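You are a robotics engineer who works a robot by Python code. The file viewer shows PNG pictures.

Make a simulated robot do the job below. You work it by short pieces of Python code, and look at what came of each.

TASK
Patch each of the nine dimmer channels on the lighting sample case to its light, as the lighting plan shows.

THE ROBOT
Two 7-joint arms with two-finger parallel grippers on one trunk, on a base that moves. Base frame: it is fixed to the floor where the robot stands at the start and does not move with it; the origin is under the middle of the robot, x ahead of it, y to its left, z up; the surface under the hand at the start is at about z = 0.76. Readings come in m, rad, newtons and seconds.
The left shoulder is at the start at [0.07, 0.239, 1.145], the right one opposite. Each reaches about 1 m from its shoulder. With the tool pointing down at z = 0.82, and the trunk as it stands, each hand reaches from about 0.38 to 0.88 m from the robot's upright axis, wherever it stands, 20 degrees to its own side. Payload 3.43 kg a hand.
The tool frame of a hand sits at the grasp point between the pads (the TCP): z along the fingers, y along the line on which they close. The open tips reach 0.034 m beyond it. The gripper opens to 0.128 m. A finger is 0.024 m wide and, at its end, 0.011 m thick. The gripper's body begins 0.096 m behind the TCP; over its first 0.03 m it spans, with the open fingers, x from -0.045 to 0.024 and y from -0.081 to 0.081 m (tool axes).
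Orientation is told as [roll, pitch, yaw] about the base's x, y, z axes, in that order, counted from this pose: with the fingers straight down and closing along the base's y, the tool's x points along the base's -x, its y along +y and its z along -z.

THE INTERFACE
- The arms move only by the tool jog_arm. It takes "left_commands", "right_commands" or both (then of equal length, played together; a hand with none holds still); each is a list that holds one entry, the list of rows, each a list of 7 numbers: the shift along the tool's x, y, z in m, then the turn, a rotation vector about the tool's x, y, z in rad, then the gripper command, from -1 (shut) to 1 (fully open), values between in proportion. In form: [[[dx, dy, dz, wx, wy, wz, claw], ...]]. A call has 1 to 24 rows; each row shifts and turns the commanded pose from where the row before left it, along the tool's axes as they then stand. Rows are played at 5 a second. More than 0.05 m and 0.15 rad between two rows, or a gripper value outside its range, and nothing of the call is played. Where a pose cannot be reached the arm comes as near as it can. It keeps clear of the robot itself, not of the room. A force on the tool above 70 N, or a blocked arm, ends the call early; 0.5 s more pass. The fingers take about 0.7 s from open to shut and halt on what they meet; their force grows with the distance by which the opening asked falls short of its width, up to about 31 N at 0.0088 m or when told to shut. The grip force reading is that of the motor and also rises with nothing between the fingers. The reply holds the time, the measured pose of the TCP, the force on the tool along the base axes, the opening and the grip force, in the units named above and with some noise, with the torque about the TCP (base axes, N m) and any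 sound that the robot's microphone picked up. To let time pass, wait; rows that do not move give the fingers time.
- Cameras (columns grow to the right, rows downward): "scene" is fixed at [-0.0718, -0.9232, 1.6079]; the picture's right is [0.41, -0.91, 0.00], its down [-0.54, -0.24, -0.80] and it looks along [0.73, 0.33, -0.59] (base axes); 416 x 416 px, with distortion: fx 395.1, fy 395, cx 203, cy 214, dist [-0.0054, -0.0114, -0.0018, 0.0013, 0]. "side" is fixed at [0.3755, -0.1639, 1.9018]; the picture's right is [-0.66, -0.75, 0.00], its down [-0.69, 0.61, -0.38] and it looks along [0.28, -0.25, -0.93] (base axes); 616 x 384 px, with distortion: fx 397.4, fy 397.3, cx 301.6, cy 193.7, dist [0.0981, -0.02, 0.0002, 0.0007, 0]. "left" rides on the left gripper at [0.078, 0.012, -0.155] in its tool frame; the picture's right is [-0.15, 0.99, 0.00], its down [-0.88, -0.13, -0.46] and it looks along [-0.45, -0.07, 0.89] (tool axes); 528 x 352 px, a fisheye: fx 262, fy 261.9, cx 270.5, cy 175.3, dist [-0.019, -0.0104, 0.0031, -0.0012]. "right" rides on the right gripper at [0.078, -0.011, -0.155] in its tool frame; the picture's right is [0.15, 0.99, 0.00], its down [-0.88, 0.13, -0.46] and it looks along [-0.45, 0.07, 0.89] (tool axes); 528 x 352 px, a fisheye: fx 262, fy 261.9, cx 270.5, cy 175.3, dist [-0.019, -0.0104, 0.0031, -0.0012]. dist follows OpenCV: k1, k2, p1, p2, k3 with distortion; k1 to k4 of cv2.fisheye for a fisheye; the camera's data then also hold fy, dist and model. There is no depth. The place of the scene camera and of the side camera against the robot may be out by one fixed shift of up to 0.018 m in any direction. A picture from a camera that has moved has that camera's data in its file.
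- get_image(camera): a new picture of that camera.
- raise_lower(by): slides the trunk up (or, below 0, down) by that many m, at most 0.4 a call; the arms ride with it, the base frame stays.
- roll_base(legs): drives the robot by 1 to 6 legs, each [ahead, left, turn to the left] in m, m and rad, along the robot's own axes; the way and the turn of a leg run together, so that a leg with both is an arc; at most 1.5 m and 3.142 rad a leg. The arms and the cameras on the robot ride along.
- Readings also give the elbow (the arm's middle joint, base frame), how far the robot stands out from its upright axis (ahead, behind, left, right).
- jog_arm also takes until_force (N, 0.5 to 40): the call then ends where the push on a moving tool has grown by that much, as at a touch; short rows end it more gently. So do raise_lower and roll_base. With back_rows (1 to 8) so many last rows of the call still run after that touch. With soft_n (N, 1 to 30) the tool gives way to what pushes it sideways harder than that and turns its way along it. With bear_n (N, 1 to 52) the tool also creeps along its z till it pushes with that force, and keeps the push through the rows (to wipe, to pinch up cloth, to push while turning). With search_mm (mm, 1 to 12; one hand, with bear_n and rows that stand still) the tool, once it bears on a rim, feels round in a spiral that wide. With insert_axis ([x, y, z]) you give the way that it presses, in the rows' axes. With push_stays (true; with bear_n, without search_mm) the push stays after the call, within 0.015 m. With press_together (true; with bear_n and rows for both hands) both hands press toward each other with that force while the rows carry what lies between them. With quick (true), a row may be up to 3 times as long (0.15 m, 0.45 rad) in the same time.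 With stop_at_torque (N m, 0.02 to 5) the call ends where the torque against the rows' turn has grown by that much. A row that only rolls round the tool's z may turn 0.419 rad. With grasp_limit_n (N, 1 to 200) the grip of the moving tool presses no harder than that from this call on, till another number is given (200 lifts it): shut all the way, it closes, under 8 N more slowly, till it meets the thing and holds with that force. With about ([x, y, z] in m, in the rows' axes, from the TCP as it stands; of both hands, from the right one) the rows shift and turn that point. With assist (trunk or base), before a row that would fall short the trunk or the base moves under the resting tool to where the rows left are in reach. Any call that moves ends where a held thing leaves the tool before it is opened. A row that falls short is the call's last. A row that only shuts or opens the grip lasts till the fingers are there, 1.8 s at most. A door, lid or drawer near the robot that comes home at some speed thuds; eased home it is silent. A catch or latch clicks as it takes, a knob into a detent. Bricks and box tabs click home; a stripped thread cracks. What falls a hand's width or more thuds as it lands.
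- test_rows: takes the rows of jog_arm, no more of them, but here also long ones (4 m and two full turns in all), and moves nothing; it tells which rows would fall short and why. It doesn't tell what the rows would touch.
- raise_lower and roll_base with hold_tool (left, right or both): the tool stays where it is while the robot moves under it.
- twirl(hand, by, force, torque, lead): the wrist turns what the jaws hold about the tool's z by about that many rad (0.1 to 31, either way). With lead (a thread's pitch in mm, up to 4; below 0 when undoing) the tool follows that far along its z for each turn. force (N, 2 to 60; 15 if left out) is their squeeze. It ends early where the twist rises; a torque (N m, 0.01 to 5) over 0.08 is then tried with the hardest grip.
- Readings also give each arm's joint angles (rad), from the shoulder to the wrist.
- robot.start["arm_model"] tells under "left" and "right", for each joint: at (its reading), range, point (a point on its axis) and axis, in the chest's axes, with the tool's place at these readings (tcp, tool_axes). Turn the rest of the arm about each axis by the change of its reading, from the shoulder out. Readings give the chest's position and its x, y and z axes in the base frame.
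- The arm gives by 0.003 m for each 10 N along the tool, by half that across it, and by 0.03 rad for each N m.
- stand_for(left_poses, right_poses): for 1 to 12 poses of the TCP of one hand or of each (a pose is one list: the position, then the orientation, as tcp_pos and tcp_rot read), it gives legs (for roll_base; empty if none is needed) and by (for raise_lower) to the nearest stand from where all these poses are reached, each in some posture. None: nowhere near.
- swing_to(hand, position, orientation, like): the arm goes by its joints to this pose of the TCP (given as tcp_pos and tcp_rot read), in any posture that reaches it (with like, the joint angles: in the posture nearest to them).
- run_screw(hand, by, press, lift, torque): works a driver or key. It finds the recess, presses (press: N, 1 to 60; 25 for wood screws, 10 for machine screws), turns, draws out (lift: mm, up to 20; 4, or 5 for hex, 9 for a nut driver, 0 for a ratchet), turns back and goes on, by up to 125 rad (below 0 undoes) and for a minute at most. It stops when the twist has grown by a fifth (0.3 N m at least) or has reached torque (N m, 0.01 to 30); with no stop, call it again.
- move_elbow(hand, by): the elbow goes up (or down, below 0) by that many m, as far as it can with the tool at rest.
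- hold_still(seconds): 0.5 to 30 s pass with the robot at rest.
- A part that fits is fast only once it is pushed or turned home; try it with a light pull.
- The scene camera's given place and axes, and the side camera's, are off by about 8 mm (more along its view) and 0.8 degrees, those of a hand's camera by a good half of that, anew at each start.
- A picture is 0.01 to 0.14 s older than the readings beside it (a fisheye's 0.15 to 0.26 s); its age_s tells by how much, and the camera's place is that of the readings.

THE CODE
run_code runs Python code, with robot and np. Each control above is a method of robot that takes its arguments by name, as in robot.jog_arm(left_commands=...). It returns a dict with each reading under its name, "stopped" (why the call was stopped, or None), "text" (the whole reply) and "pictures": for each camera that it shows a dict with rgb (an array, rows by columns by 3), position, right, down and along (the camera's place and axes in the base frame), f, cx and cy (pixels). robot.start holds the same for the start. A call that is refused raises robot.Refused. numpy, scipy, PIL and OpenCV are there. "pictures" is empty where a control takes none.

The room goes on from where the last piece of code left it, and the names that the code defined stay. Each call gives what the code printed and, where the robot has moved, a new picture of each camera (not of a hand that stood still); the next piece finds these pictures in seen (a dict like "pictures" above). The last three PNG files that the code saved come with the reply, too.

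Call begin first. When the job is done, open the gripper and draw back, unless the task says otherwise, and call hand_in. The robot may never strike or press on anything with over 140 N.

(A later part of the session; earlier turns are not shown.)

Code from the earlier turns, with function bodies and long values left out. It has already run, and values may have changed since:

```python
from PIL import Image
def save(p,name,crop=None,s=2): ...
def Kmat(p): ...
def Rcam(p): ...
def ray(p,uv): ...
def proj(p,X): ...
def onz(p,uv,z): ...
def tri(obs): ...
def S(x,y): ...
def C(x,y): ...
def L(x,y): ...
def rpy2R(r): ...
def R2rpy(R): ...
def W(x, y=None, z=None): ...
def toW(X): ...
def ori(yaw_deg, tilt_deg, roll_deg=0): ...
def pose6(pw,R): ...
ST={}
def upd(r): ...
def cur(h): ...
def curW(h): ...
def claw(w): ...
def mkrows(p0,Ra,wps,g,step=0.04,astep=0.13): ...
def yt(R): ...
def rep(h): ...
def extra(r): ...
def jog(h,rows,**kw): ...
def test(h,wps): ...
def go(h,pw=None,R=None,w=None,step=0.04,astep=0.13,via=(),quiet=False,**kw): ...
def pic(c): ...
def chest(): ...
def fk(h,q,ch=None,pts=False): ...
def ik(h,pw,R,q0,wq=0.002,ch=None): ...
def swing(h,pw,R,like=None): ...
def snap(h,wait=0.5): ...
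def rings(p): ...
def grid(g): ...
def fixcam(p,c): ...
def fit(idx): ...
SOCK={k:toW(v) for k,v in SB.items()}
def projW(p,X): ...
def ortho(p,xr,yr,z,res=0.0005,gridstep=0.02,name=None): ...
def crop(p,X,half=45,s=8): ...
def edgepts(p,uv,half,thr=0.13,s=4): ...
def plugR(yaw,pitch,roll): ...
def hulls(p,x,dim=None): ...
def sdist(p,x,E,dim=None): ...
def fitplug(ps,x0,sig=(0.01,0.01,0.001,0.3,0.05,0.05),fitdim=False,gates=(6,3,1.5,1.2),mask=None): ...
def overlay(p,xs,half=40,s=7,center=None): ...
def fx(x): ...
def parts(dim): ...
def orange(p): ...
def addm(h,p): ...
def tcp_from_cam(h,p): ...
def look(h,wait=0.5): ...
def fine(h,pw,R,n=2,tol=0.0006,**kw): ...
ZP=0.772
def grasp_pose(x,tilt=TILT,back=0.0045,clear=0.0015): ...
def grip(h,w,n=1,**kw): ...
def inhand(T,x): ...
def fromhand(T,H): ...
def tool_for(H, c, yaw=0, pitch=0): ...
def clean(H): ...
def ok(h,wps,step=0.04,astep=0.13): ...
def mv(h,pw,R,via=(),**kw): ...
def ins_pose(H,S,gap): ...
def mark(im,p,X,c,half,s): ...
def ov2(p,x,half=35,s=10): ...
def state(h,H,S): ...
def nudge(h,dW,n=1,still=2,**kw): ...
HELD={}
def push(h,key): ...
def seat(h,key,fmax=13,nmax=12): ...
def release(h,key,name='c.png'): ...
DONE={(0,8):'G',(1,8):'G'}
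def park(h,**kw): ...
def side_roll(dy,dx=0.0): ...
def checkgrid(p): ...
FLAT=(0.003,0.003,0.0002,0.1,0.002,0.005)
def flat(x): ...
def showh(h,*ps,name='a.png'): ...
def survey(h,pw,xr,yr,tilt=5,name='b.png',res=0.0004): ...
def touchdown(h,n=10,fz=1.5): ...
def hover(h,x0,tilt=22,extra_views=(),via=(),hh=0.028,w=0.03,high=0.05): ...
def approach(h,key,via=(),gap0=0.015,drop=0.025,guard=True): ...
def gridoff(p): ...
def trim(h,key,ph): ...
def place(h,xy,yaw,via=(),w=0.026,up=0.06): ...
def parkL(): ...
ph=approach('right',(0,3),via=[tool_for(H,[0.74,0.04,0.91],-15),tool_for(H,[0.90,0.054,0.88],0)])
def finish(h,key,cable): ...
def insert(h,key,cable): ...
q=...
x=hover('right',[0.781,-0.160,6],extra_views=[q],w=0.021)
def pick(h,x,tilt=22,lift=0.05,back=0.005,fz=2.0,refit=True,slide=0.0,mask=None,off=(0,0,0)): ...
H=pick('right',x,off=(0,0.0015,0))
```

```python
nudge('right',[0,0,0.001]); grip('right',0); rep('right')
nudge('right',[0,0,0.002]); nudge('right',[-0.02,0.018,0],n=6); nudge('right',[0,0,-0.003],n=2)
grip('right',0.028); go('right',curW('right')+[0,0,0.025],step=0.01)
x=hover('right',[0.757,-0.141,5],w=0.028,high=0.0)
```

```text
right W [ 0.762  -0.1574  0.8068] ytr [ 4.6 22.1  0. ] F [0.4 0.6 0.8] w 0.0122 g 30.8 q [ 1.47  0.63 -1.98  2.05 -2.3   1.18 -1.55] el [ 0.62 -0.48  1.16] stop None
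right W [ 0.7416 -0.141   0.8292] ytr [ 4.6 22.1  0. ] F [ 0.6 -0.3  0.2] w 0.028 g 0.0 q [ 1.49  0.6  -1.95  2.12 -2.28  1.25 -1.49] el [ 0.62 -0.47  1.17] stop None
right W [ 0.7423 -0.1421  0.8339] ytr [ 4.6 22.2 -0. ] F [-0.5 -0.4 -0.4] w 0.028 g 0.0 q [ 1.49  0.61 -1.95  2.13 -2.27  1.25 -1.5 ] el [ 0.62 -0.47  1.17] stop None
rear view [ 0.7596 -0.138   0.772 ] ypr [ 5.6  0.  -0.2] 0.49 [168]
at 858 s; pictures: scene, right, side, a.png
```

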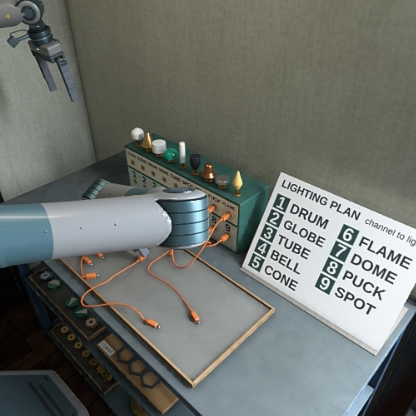

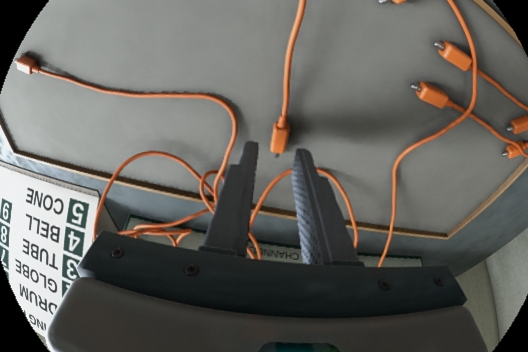

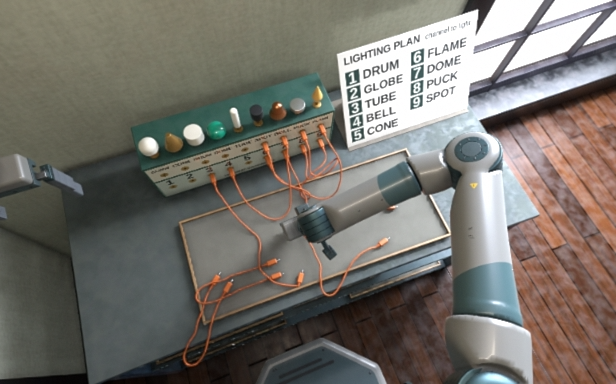

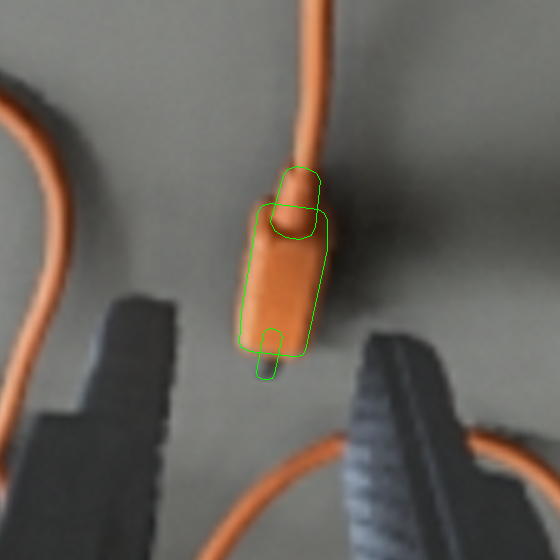

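```python
H=pick('right',x)
ph=approach('right',(0,5),via=[tool_for(H,[0.755,-0.13,0.89],0),tool_for(H,[0.84,-0.06,0.92],0),tool_for(H,[0.925,-0.06,0.90],0)]); showh('right',ph)
```

```text
right W [ 0.7447 -0.1393  0.8033] ytr [ 5.8 21.7  0.2] F [-0.2 -0.2  2.2] w 0.028 g 0.1 q [ 1.46  0.59 -1.98  2.08 -2.31  1.2  -1.51] el [ 0.63 -0.46  1.16] stop None
  steps 2 z over nominal mm 1.3
  low view [ 0.7582 -0.1383  0.7733] ypr [6.3 0.  0. ] 0.28 [181]
  in hand [-0.0015 -0.0005  0.0329]
right W [ 0.7441 -0.14    0.8029] ytr [ 5.7 21.6  0.1] F [-0.4 -1.2  3.4] w 0.0118 g 31.4 q [ 1.46  0.59 -1.98  2.08 -2.31  1.2  -1.51] el [ 0.63 -0.46  1.15] stop None
right W [ 0.7448 -0.1388  0.8516] ytr [ 5.3 21.9 -0. ] F [-0.3  0.3 -0.6] w 0.0118 g 30.6 q [ 1.54  0.61 -1.95  2.14 -2.22  1.26 -1.52] el [ 0.63 -0.47  1.18] stop None
right W [ 0.9346 -0.0612  0.8453] ytr [ 0.3 21.7 -0.2] F [ 0.6 -0.3  0.2] w 0.0118 g 31.1 q [ 1.51  0.28 -1.87  1.38 -1.96  1.11 -1.87] el [ 0.67 -0.33  1.17] stop None
grid check n 3 dy,dz mm [-1.   0.1]
   tip-socket mm [-3.6 -0.8  0.6]
at 883 s; pictures: scene, right, side, b.png, a.png
```

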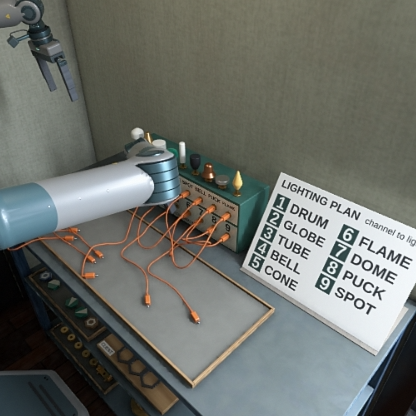

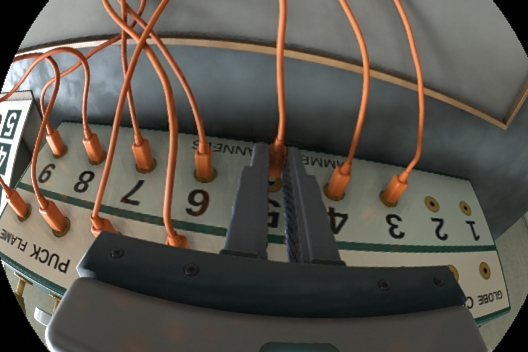

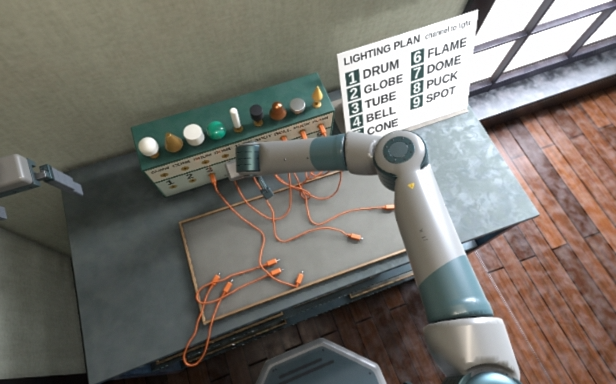

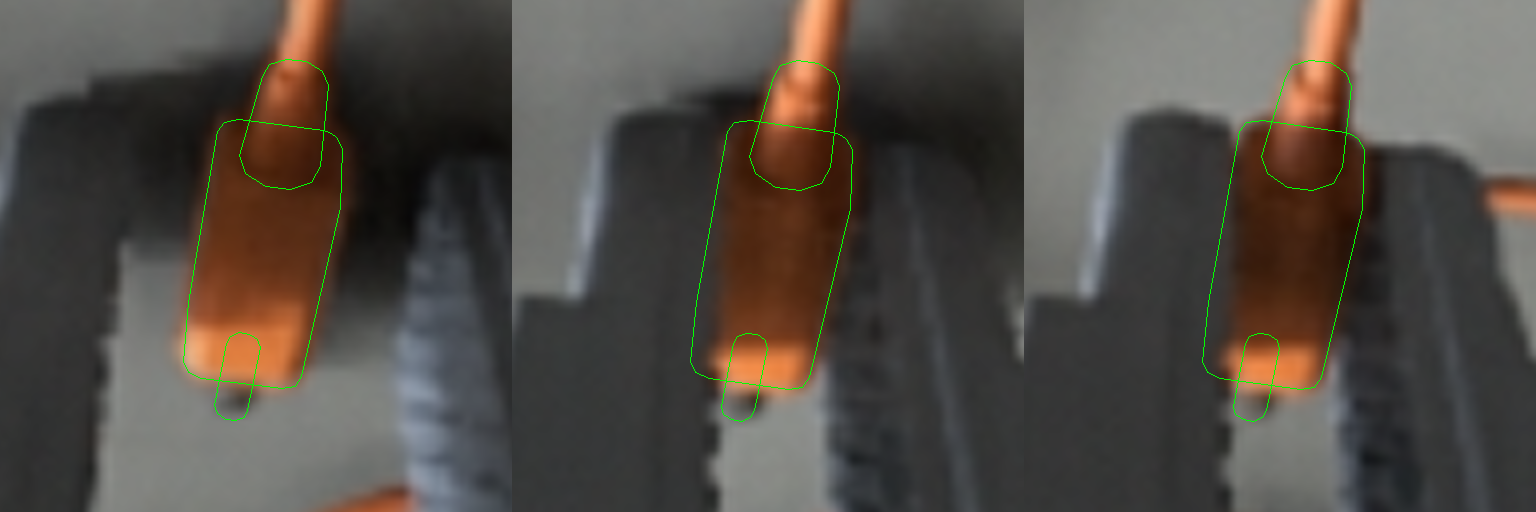

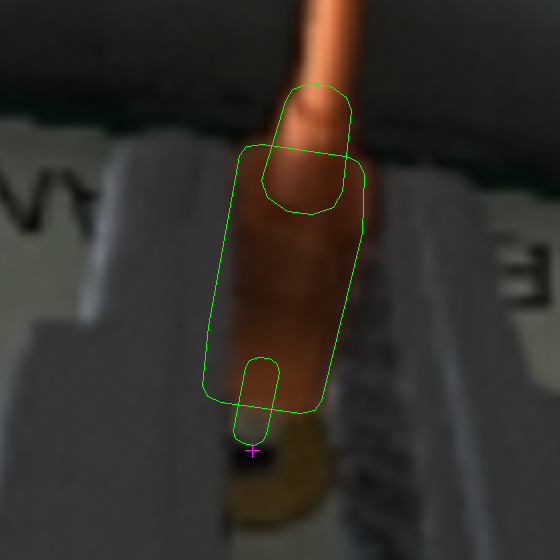

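```python
nudge('right',[0,-0.0003,-0.001],still=0)
if insert('right',(0,5),'D'):
    q=survey('right',[0.69,-0.20,0.95],(0.52,0.95),(-0.48,0.14))
```

```text
>> stopped in row 5 (right hand): the force on the tool changed by as much as was asked; the commanded pose now lies on the row's line, as far along as the tool got
   tip-socket mm [ 0.7 -1.1  0.2] F [ 0.2  0.3 -0.5] Tq [-0.01  0.04 -0.01] w 0.0118
   tip-socket mm [ 0.3 -0.8 -0. ] F [-0.3 -0.2  0.5] Tq [ 0.01 -0.04 -0.02] w 0.0118
   tip-socket mm [ 0.6 -0.5 -0.4] F [-1.5  2.1 -0.1] Tq [0.05 0.06 0.09] w 0.0118
   tip-socket mm [ 1.8 -0.5  0.5] F [-2.9  1.6  0.4] Tq [0.07 0.05 0.06] w 0.0118
   tip-socket mm [ 2.8 -0.4 -0.5] F [-3.5 -1.1  1.1] Tq [-0.02  0.1   0.03] w 0.0118
   tip-socket mm [ 4.8 -0.4  0.1] F [-4.6  1.8  1. ] Tq [0.05 0.15 0.01] w 0.0118
   tip-socket mm [ 4.  -1.4 -0.1] F [-5.3 -0.8  1. ] Tq [-0.03  0.15 -0.03] w 0.0118
   tip-socket mm [ 6.1 -0.4 -0.3] F [-9.6 -0.2  0.8] Tq [-0.04  0.22  0.  ] w 0.0118
   tip-socket mm [ 8.2 -1.  -0.4] F [-7.5 -0.4  1.3] Tq [-0.02  0.19 -0.01] w 0.0118
   tip-socket mm [ 8.7 -1.  -0.4] F [-7.9  0.2  1.7] Tq [-0.01  0.21 -0.01] w 0.0118
  >> heard: snap
   tip-socket mm [10.5 -1.1 -0.6] F [-7.2 -1.1  1.4] Tq [-0.    0.2  -0.02] w 0.0118
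   tip-socket mm [ 9.  -0.8 -0.2] F [-12.4  -0.8   2.6] Tq [-0.01  0.23 -0.03] w 0.0118
   tip-socket mm [10.  -1.3 -0.8] F [-16.6   0.1   1.2] Tq [-0.04  0.36 -0.01] w 0.0118
  seated plug [ 1.1 -1.3  0. ] [-0.3  0.3 -2.9] 0.27
right W [ 0.6892 -0.2011  0.946 ] ytr [0.  4.9 0.4] F [-0.2 -1.5  0.8] w 0.1279 g 0.0 q [ 1.69  0.78 -1.83  2.2  -1.7   1.36 -1.7 ] el [ 0.58 -0.53  1.25] stop None
at 908 s; pictures: scene, right, side, c.png, b.png
```

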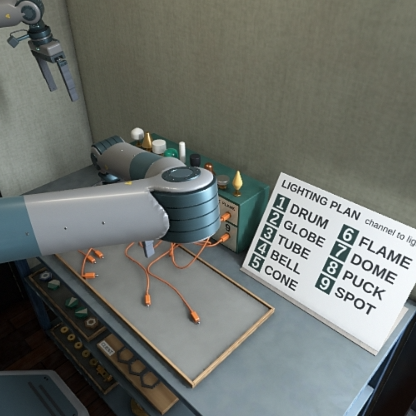

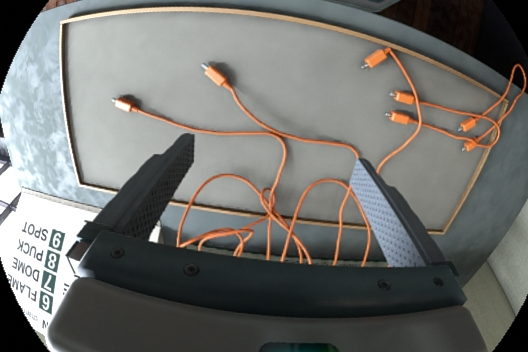

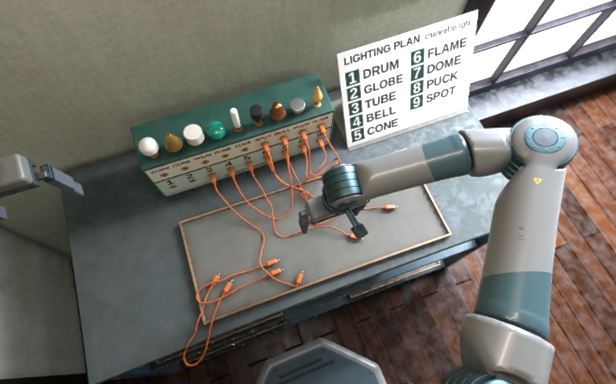

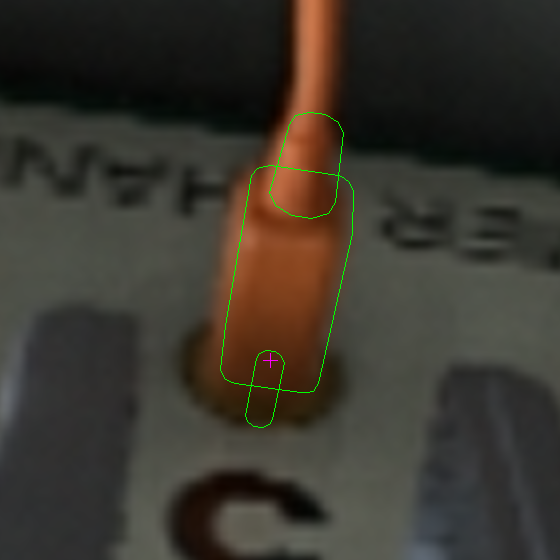

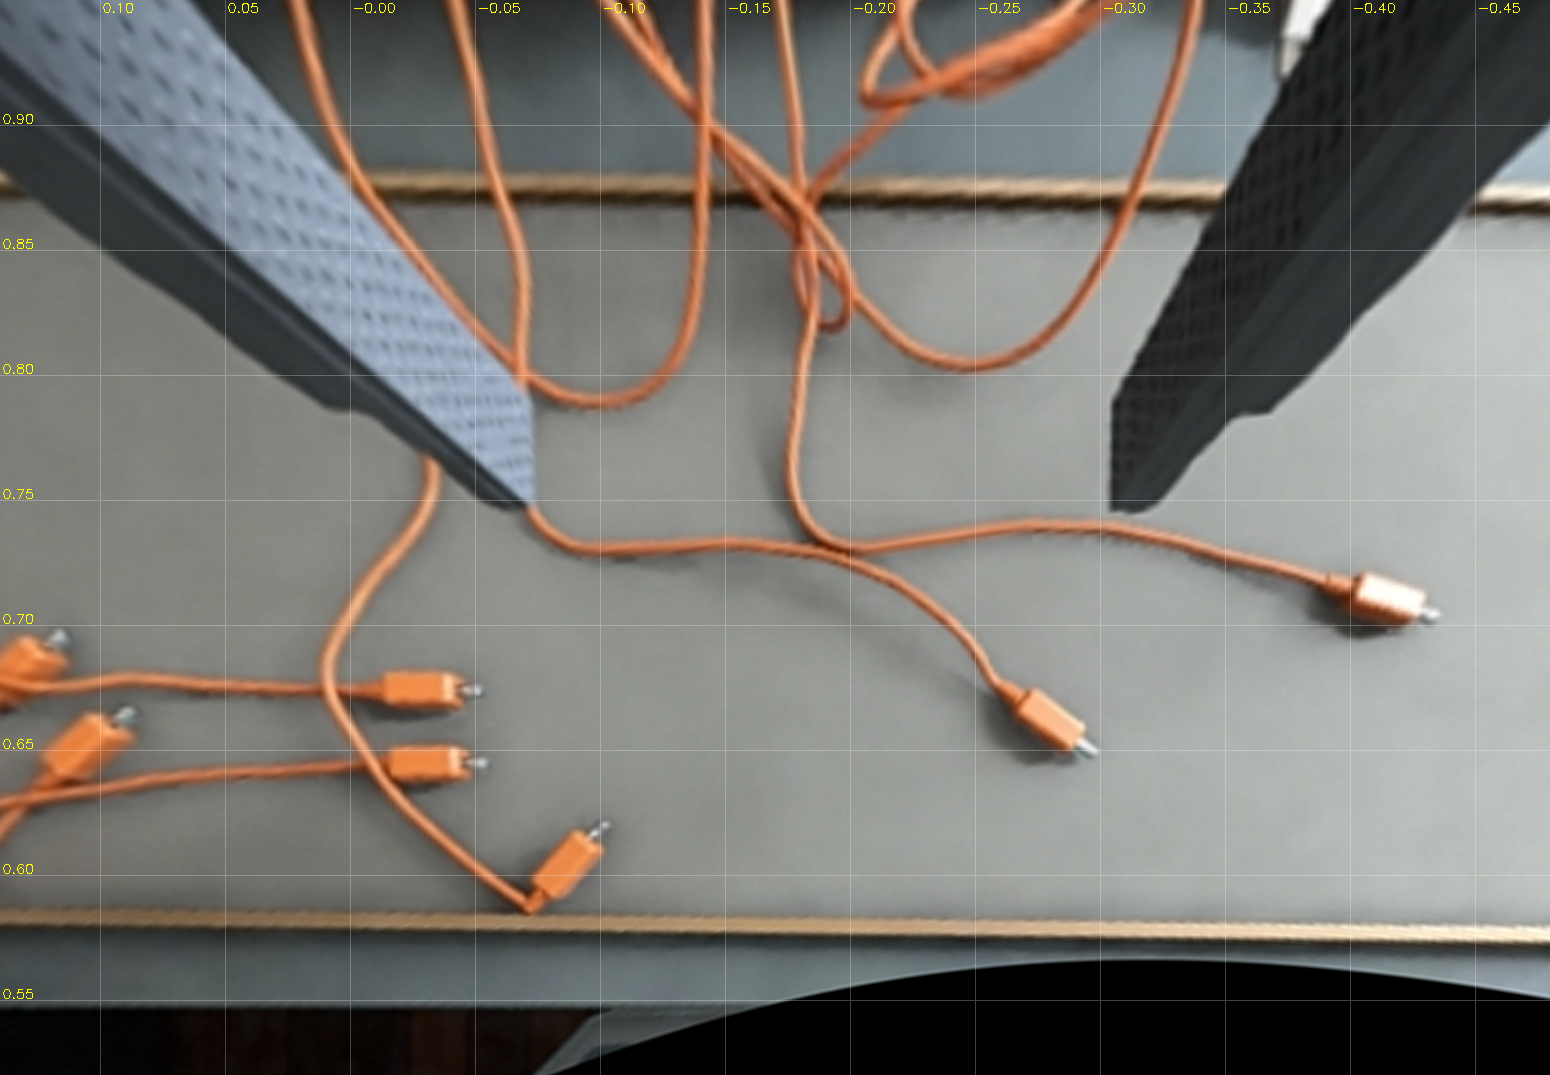

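```python
x=hover('right',[0.711,-0.415,-105],extra_views=[q],via=[([0.70,-0.36,0.93],ori(-70,10))])
```

```text
right W [ 0.715  -0.3983  0.8317] ytr [-105.    22.1   -0. ] F [-0.7  0.6 -0.4] w 0.03 g 0.1 q [ 1.53  0.9  -1.95  1.89 -1.83  1.56 -0.24] el [ 0.55 -0.57  1.18] stop None
rear view [ 0.7097 -0.412   0.772 ] ypr [-108.   -0.   -0.] 0.4 [117]
all views [ 0.7097 -0.4125  0.7717] ypr [-107.5   -2.4    8.8] 0.47 [123, 64]
at 913 s; pictures: scene, right, side, a.png
```

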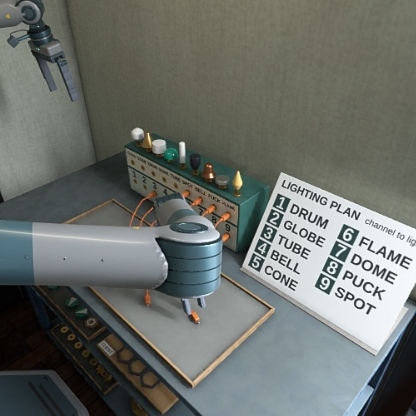

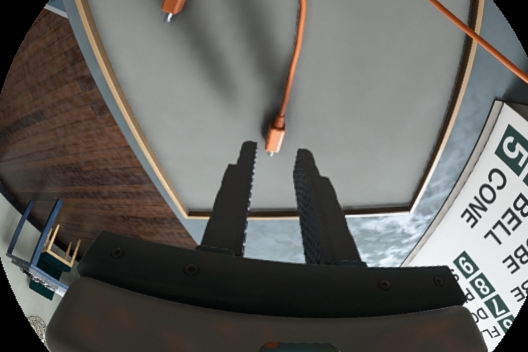

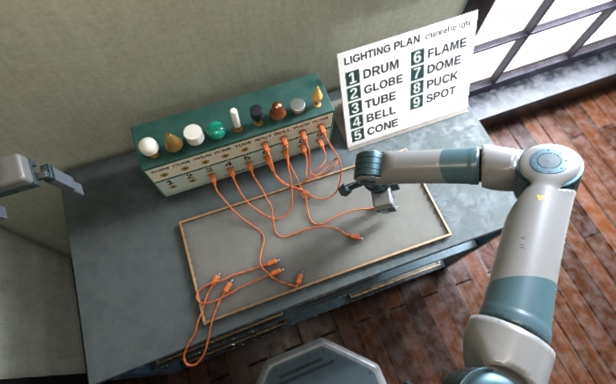

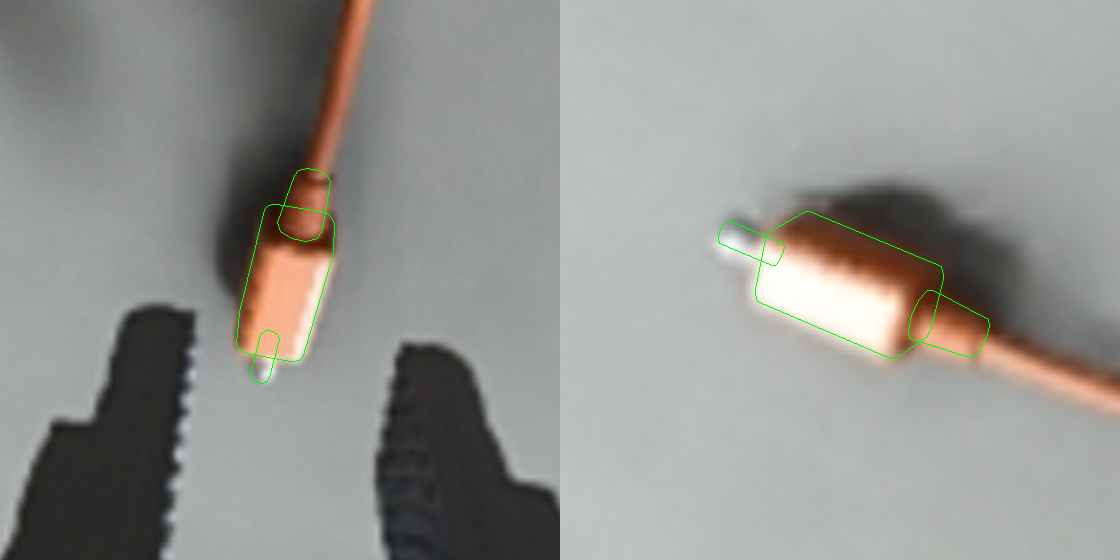

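```python
H=pick('right',x)
ph=approach('right',(1,4),via=[tool_for(H,[0.74,-0.34,0.93],-50),tool_for(H,[0.77,-0.19,0.99],0),tool_for(H,[0.85,-0.05,0.96],15)]); showh('right',ph)
```

```text
right W [ 0.7142 -0.3977  0.8041] ytr [-108.5   22.2   -0.1] F [ 2.  -1.   1.5] w 0.03 g 0.5 q [ 1.48  0.88 -1.96  1.84 -1.85  1.53 -0.2 ] el [ 0.55 -0.56  1.17] stop None
  steps 4 z over nominal mm 2.1
  low view [ 0.7092 -0.4127  0.7741] ypr [-108.4   -0.    -0. ] 0.52 [128]
  in hand [-0.0032  0.0001  0.0338]
right W [ 0.7142 -0.3977  0.8041] ytr [-108.5   22.3   -0.1] F [ 1.1 -0.7  2.1] w 0.0119 g 31.0 q [ 1.48  0.88 -1.96  1.84 -1.85  1.53 -0.2 ] el [ 0.55 -0.56  1.17] stop None
right W [ 0.7144 -0.3969  0.8529] ytr [-108.8   22.1   -0.2] F [-0.5  0.4  0.2] w 0.0118 g 30.6 q [ 1.58  0.91 -1.95  1.9  -1.77  1.6  -0.2 ] el [ 0.55 -0.57  1.2 ] stop None
right W [ 0.9327 -0.0041  0.9237] ytr [-0.5 22.6 -0.1] F [ 0.3 -0.3 -0.5] w 0.0118 g 30.7 q [ 1.64  0.19 -1.84  1.38 -1.85  1.2  -1.83] el [ 0.68 -0.29  1.22] stop None
grid check n 6 dy,dz mm [-0.4 -0.7]
   tip-socket mm [-3.1 -1.1 -0.7]
at 949 s; pictures: scene, right, side, b.png, a.png
```

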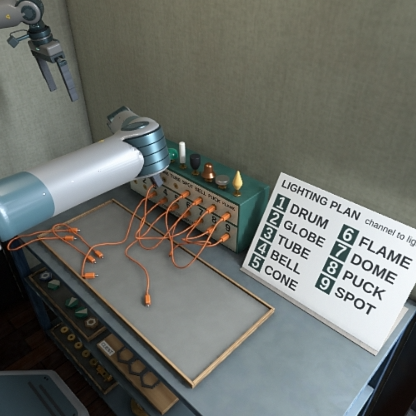

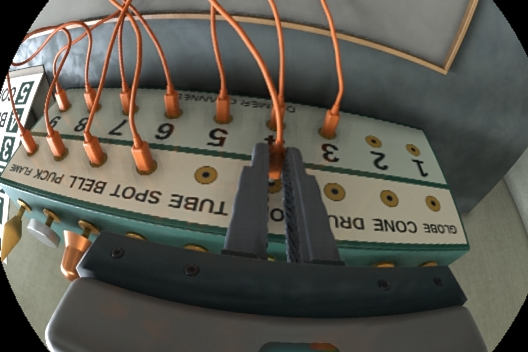

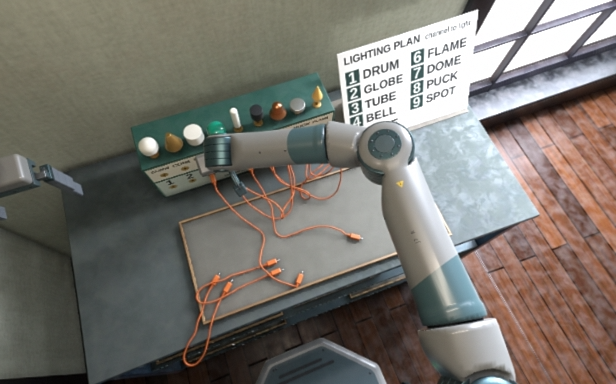

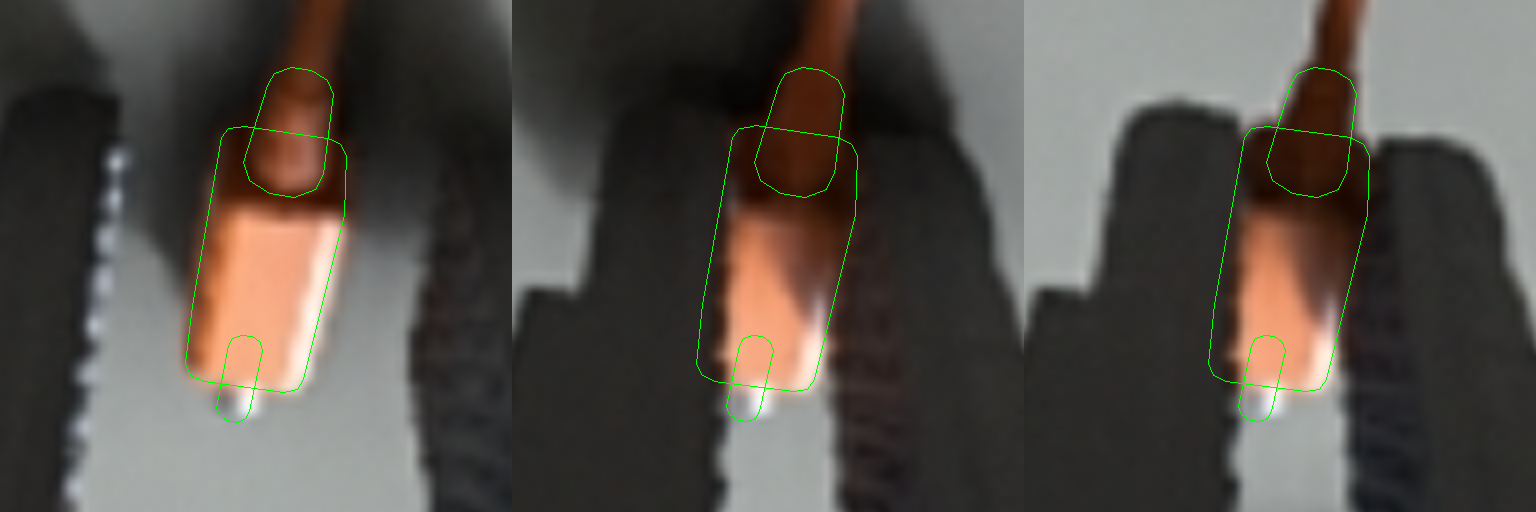

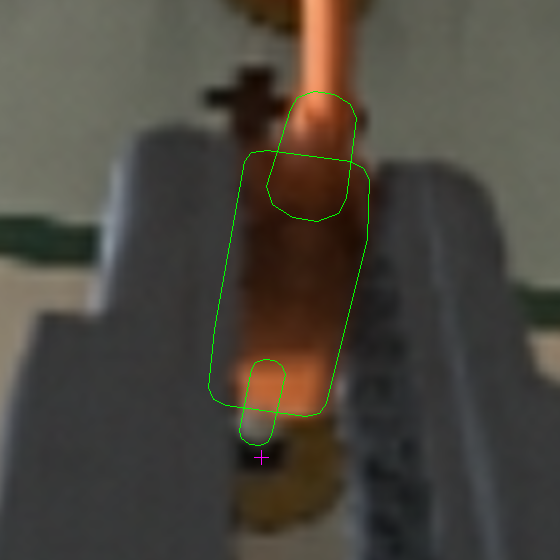

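```python
nudge('right',[0,0.0004,-0.0004],still=0)
if insert('right',(1,4),'H'):
    q=survey('right',[0.66,-0.02,0.92],(0.52,0.82),(-0.20,0.24),tilt=-5,res=0.0003)
```

```text
>> stopped in row 6 (right hand): the force on the tool changed by as much as was asked; the commanded pose now lies on the row's line, as far along as the tool got
   tip-socket mm [ 2.6 -0.1  0.6] F [-0.3 -0.8  0.8] Tq [-0.05 -0.01 -0.06] w 0.0118
   tip-socket mm [ 4.  -0.7  0.6] F [-1.9  0.   0.2] Tq [-0.    0.09  0.01] w 0.0118
   tip-socket mm [ 4.4 -0.7 -0.6] F [-6.1 -1.5  0.9] Tq [-0.06  0.16 -0.05] w 0.0118
   tip-socket mm [ 5.1 -1.1 -0.6] F [-7.8 -0.7  1.2] Tq [-0.03  0.21 -0.05] w 0.0118
   tip-socket mm [ 5.4 -1.1 -0.6] F [-10.   -1.   -0.2] Tq [-0.02  0.24 -0.01] w 0.0118
   tip-socket mm [ 8.1 -1.9  0. ] F [-7.6 -1.6  0.9] Tq [-0.03  0.21 -0.08] w 0.0118
  >> heard: snap
   tip-socket mm [ 9.  -0.6  0.6] F [-8.3 -2.   0.5] Tq [-0.05  0.19 -0.04] w 0.0118
   tip-socket mm [ 8.8 -1.6 -0.2] F [-7.3 -1.2  1. ] Tq [-0.02  0.2   0.  ] w 0.0118
   tip-socket mm [10.4 -0.6  1. ] F [-12.8  -0.8   1.6] Tq [-0.05  0.28 -0.04] w 0.0118
   tip-socket mm [10.4 -0.6  1. ] F [-15.8  -1.8   1.4] Tq [-0.04  0.31 -0.02] w 0.0118
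  seated plug [ 2.5 -2.2  0. ] [ -1.2   9.  -20.9] 0.4
right W [ 0.6585 -0.0164  0.9188] ytr [-0.  -4.6 -0.1] F [-0.2 -0.6  0. ] w 0.1281 g 0.1 q [ 1.62  0.31 -1.78  1.97 -1.52  1.37 -1.48] el [ 0.67 -0.35  1.22] stop None
at 971 s; pictures: scene, right, side, c.png, b.png
```

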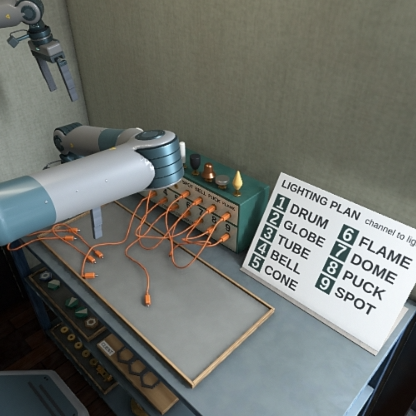

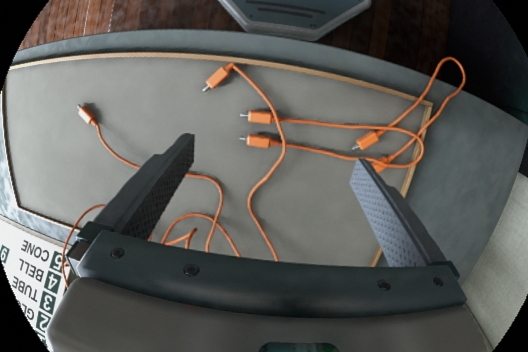

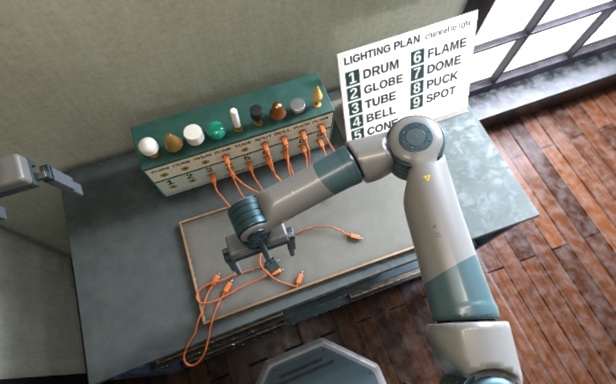

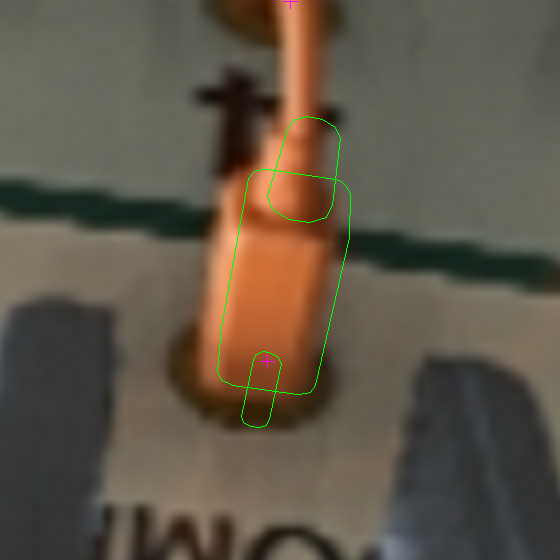

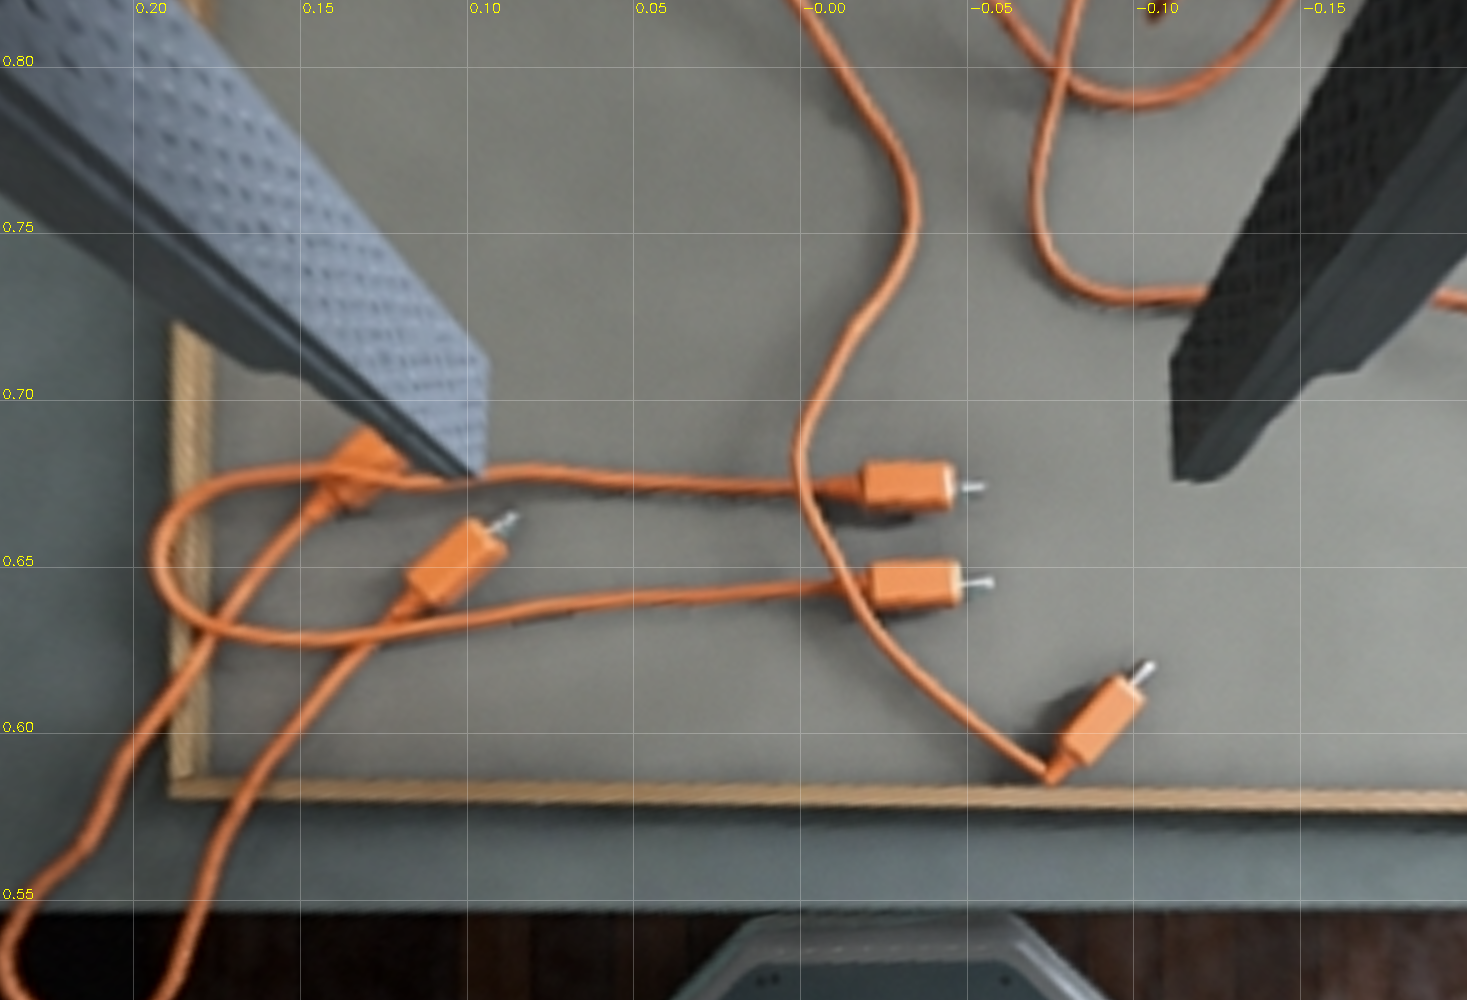

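```python
def shift(h,x,xy,yaw,ahead=0.010,w=0.021,lift=0.004,via=(),flip=False):
    f=np.array([np.cos(x[3]),np.sin(x[3]),0]); y0=np.degrees(x[3]); R=ori(y0,0); c=np.array([x[0],x[1],0.8035])+f*ahead
    mv(h,c+[0,0,0.02],R,via=[(c+[0,0,0.07],R)],w=w,quiet=True); p=look(h)
    x,e,n=fitplug([p],x,sig=FLAT,gates=(3,1.5,1.2)); print(fx(x),round(e,2),n); c=np.array([x[0],x[1],0.8035])+f*ahead
    go(h,c,R,step=0.004,until_force=3.5,quiet=True); touchdown(h,5)
    grip(h,0); rep(h); assert ST[h+'_gripper_width']>0.009
    z=curW(h)[2]; f2=np.array([np.cos(np.radians(yaw)),np.sin(np.radians(yaw)),0]); t=np.array([xy[0],xy[1],z+lift])+f2*ahead
    mv(h,t,ori(yaw,0),via=[(curW(h)+[0,0,lift],R)]+list(via),step=0.012,astep=0.1,until_force=4.5,quiet=True)
    if lift>0.006: go(h,np.r_[t[:2],z+0.004],ori(yaw,0),step=0.005,until_force=3,quiet=True)
    touchdown(h,6); grip(h,0.026); go(h,curW(h)+[0,0,0.06],step=0.015,quiet=True)
x,e,n=fitplug([q],[0.604,-0.089,ZP,np.radians(-42),0,0],sig=FLAT,gates=(3,1.5,1.2)); print(fx(x),e,n)
shift('right',x,(0.655,-0.125),-50)
q=look('right')
x=hover('right',[0.655,-0.125,-50],extra_views=[q])
```

```text
[ 0.603  -0.0885  0.772 ] ypr [-41.1  -0.    0. ] 0.4343044323684398 [131]
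[ 0.6043 -0.0874  0.772 ] ypr [-42.4   0.   -1.3] 0.51 [209]
right W [ 0.6111 -0.0953  0.8004] ytr [-41.1   0.3   0. ] F [-0.3 -0.1  4.3] w 0.0214 g 0.4 q [ 1.45  0.47 -1.95  2.18 -1.92  1.29 -0.63] el [ 0.65 -0.41  1.14] stop None
right W [ 0.6113 -0.0951  0.8004] ytr [-41.1   0.3  -0.1] F [ 0.8 -1.5  3.9] w 0.0118 g 31.3 q [ 1.45  0.47 -1.95  2.18 -1.92  1.29 -0.63] el [ 0.65 -0.41  1.14] stop None
right W [ 0.662  -0.132   0.8009] ytr [-50.   -0.    0.1] F [ 1.3 -0.8  5.3] w 0.0119 g 30.9 q [ 1.46  0.57 -1.92  2.08 -1.87  1.26 -0.68] el [ 0.63 -0.45  1.15] stop None
right W [ 0.6448 -0.1095  0.8318] ytr [-49.9  22.2   0.2] F [-0.5  0.   0.3] w 0.0297 g 0.0 q [ 1.54  0.3  -2.02  2.19 -1.99  1.59 -0.28] el [ 0.67 -0.35  1.17] stop None
rear view [ 0.6571 -0.1235  0.772 ] ypr [-50.8  -0.   -0. ] 0.5 [144]
all views [ 0.6556 -0.1232  0.7737] ypr [-47.5  -5.6   0.6] 0.62 [107, 130]
at 989 s; pictures: scene, right, side, a.png
```

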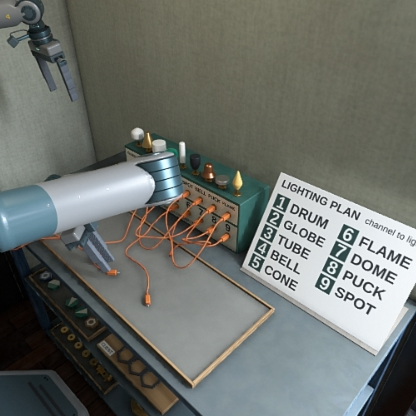

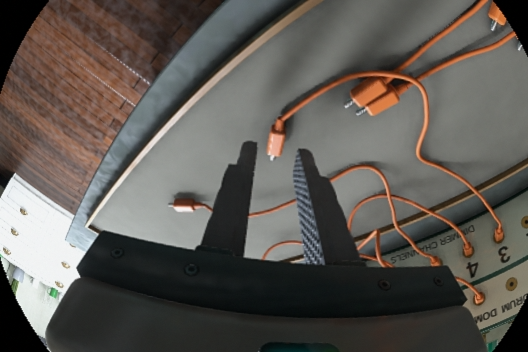

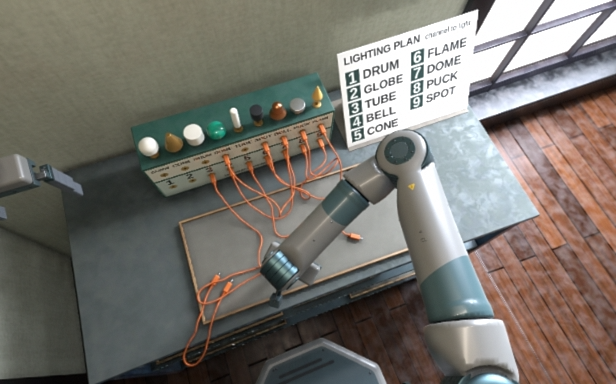

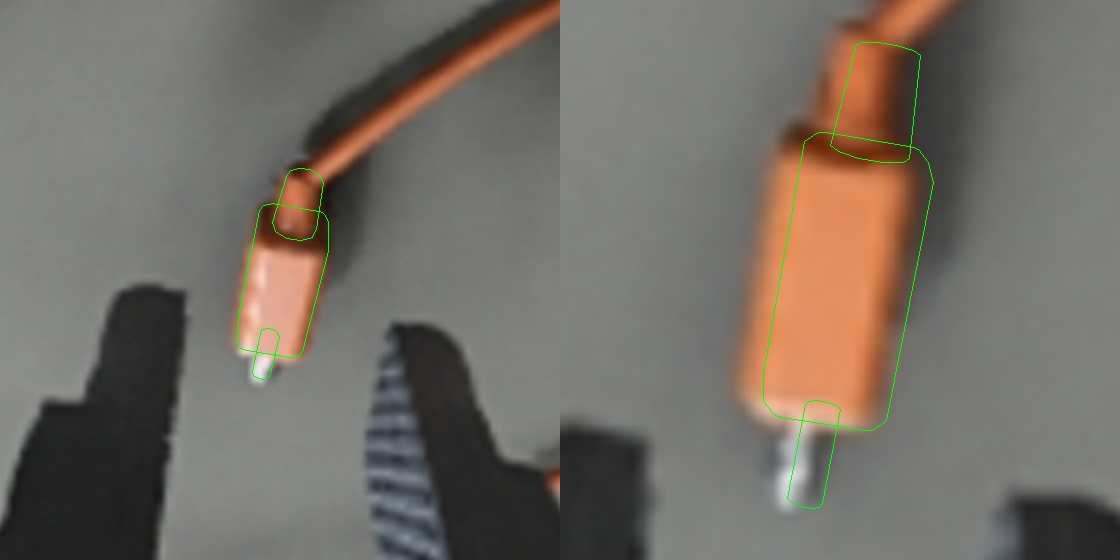

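```python
H=pick('right',x)
ph=approach('right',(1,5),via=[tool_for(H,[0.69,-0.11,0.90],-20),tool_for(H,[0.80,-0.07,0.97],0),tool_for(H,[0.925,-0.062,0.95],0)]); showh('right',ph)
```

```text
right W [ 0.6474 -0.111   0.8026] ytr [-48.3  22.   -0.2] F [-1.4  0.6  1.8] w 0.0296 g 0.0 q [ 1.5   0.3  -2.06  2.15 -2.06  1.56 -0.32] el [ 0.67 -0.35  1.16] stop None
  steps 3 z over nominal mm 0.6
  low view [ 0.656  -0.1279  0.7726] ypr [-52.8  -0.   -0. ] 0.38 [38]
  in hand [-0.0058 -0.0047  0.0347]
right W [ 0.6477 -0.1107  0.8025] ytr [-48.3  22.   -0.2] F [0.9 0.5 2.2] w 0.0041 g 31.2 q [ 1.5   0.3  -2.06  2.15 -2.06  1.56 -0.32] el [ 0.67 -0.35  1.16] stop None
Traceback (most recent call last):
  File "code91", line 2, in <module>
    H=pick('right',x)
  File "code83", line 19, in pick
    assert 0.0105<ST[h+'_gripper_width']<0.0135,'odd width'
           ^^^^^^^^^^^^^^^^^^^^^^^^^^^^^^^^^^^^
AssertionError: odd width
at 996 s; pictures: scene, right, side, b.png
```

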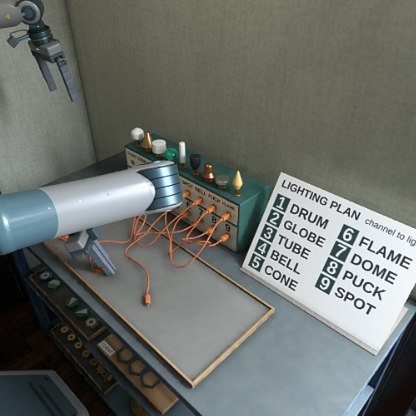

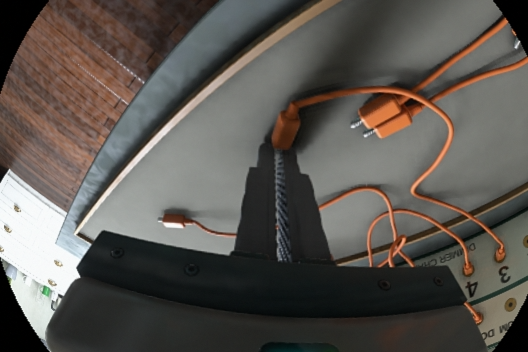

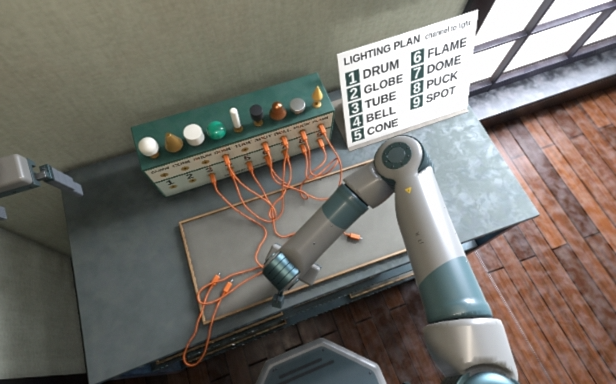

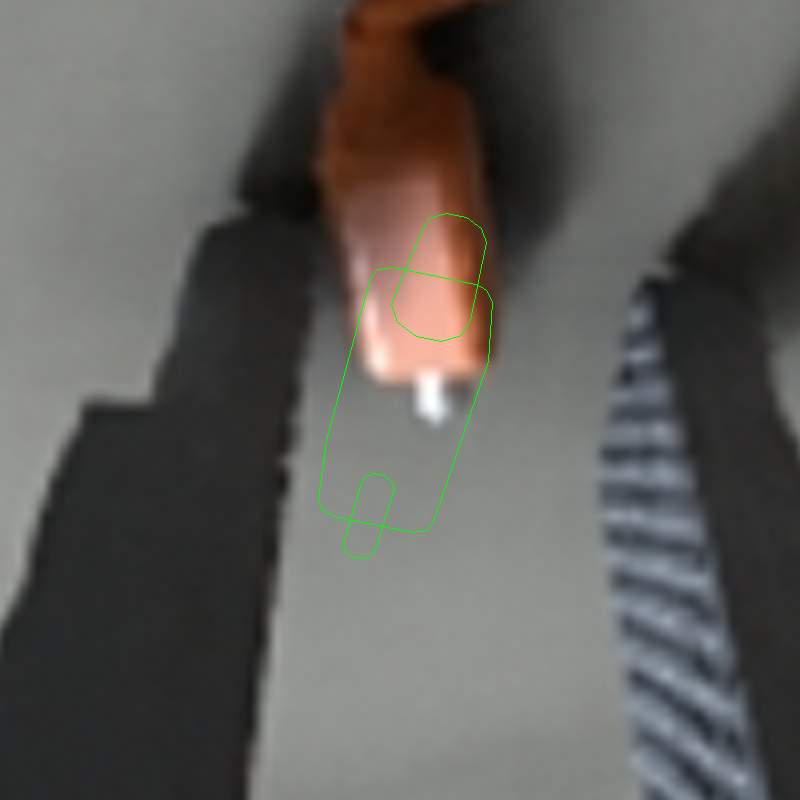

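```python
grip('right',0.03); go('right',curW('right')+[0,0,0.04],step=0.015,quiet=True)
ims=[]
for i in range(3):
    q=look('right',2.0); ims.append(ortho(q,(0.57,0.72),(-0.16,0.02),ZP,0.0003,0.02))
Image.fromarray(np.hstack(ims)).save('a.png')
```

```text
at 1004 s; pictures: scene, right, side, a.png
```

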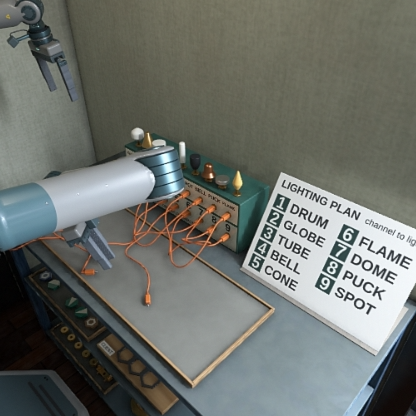

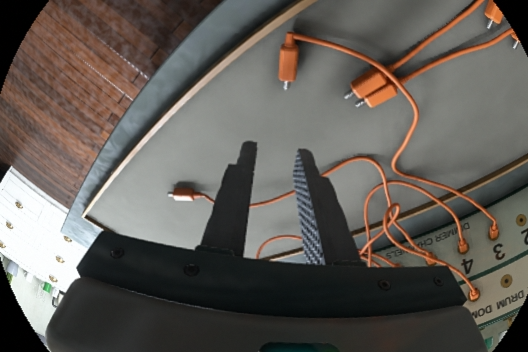

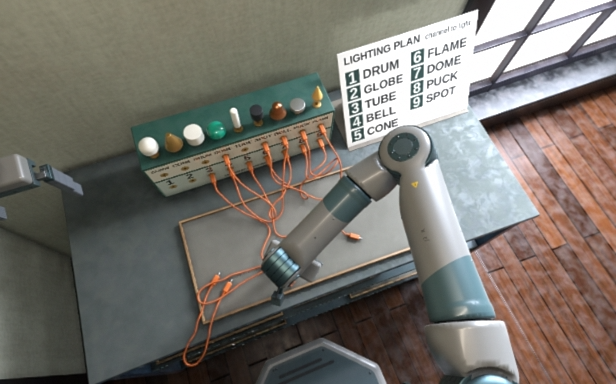

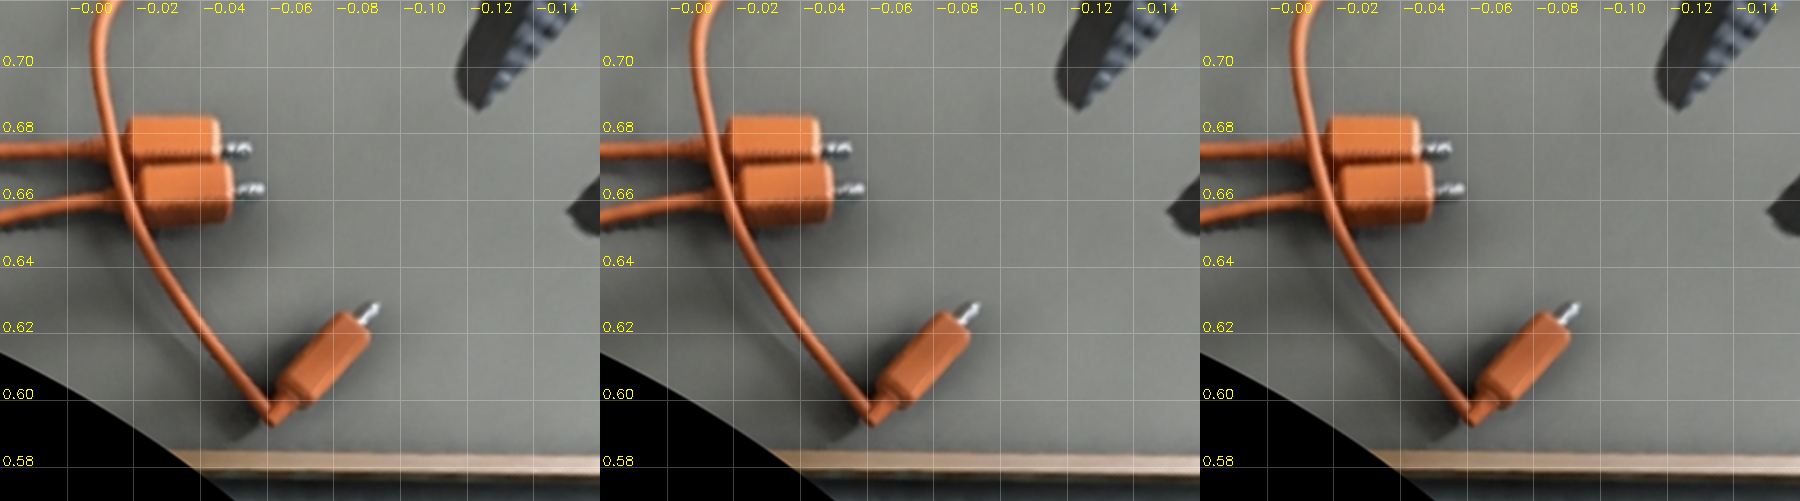

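```python
rep('right')
p=pic('right'); save(p,'a.png')
ortho(p,(0.55,0.80),(-0.25,0.10),ZP,0.0005,0.02,'b.png')
ps=pic('side'); save(ps,'c.png',None,2)
```

```text
right W [ 0.6471 -0.1136  0.8421] ytr [-48.4  22.1  -0.2] F [0.5 0.1 0.3] w 0.0302 g 0.0 q [ 1.58  0.3  -2.02  2.2  -1.97  1.58 -0.31] el [ 0.67 -0.35  1.19] stop None
at 1004 s; pictures: a.png, b.png, c.png
```

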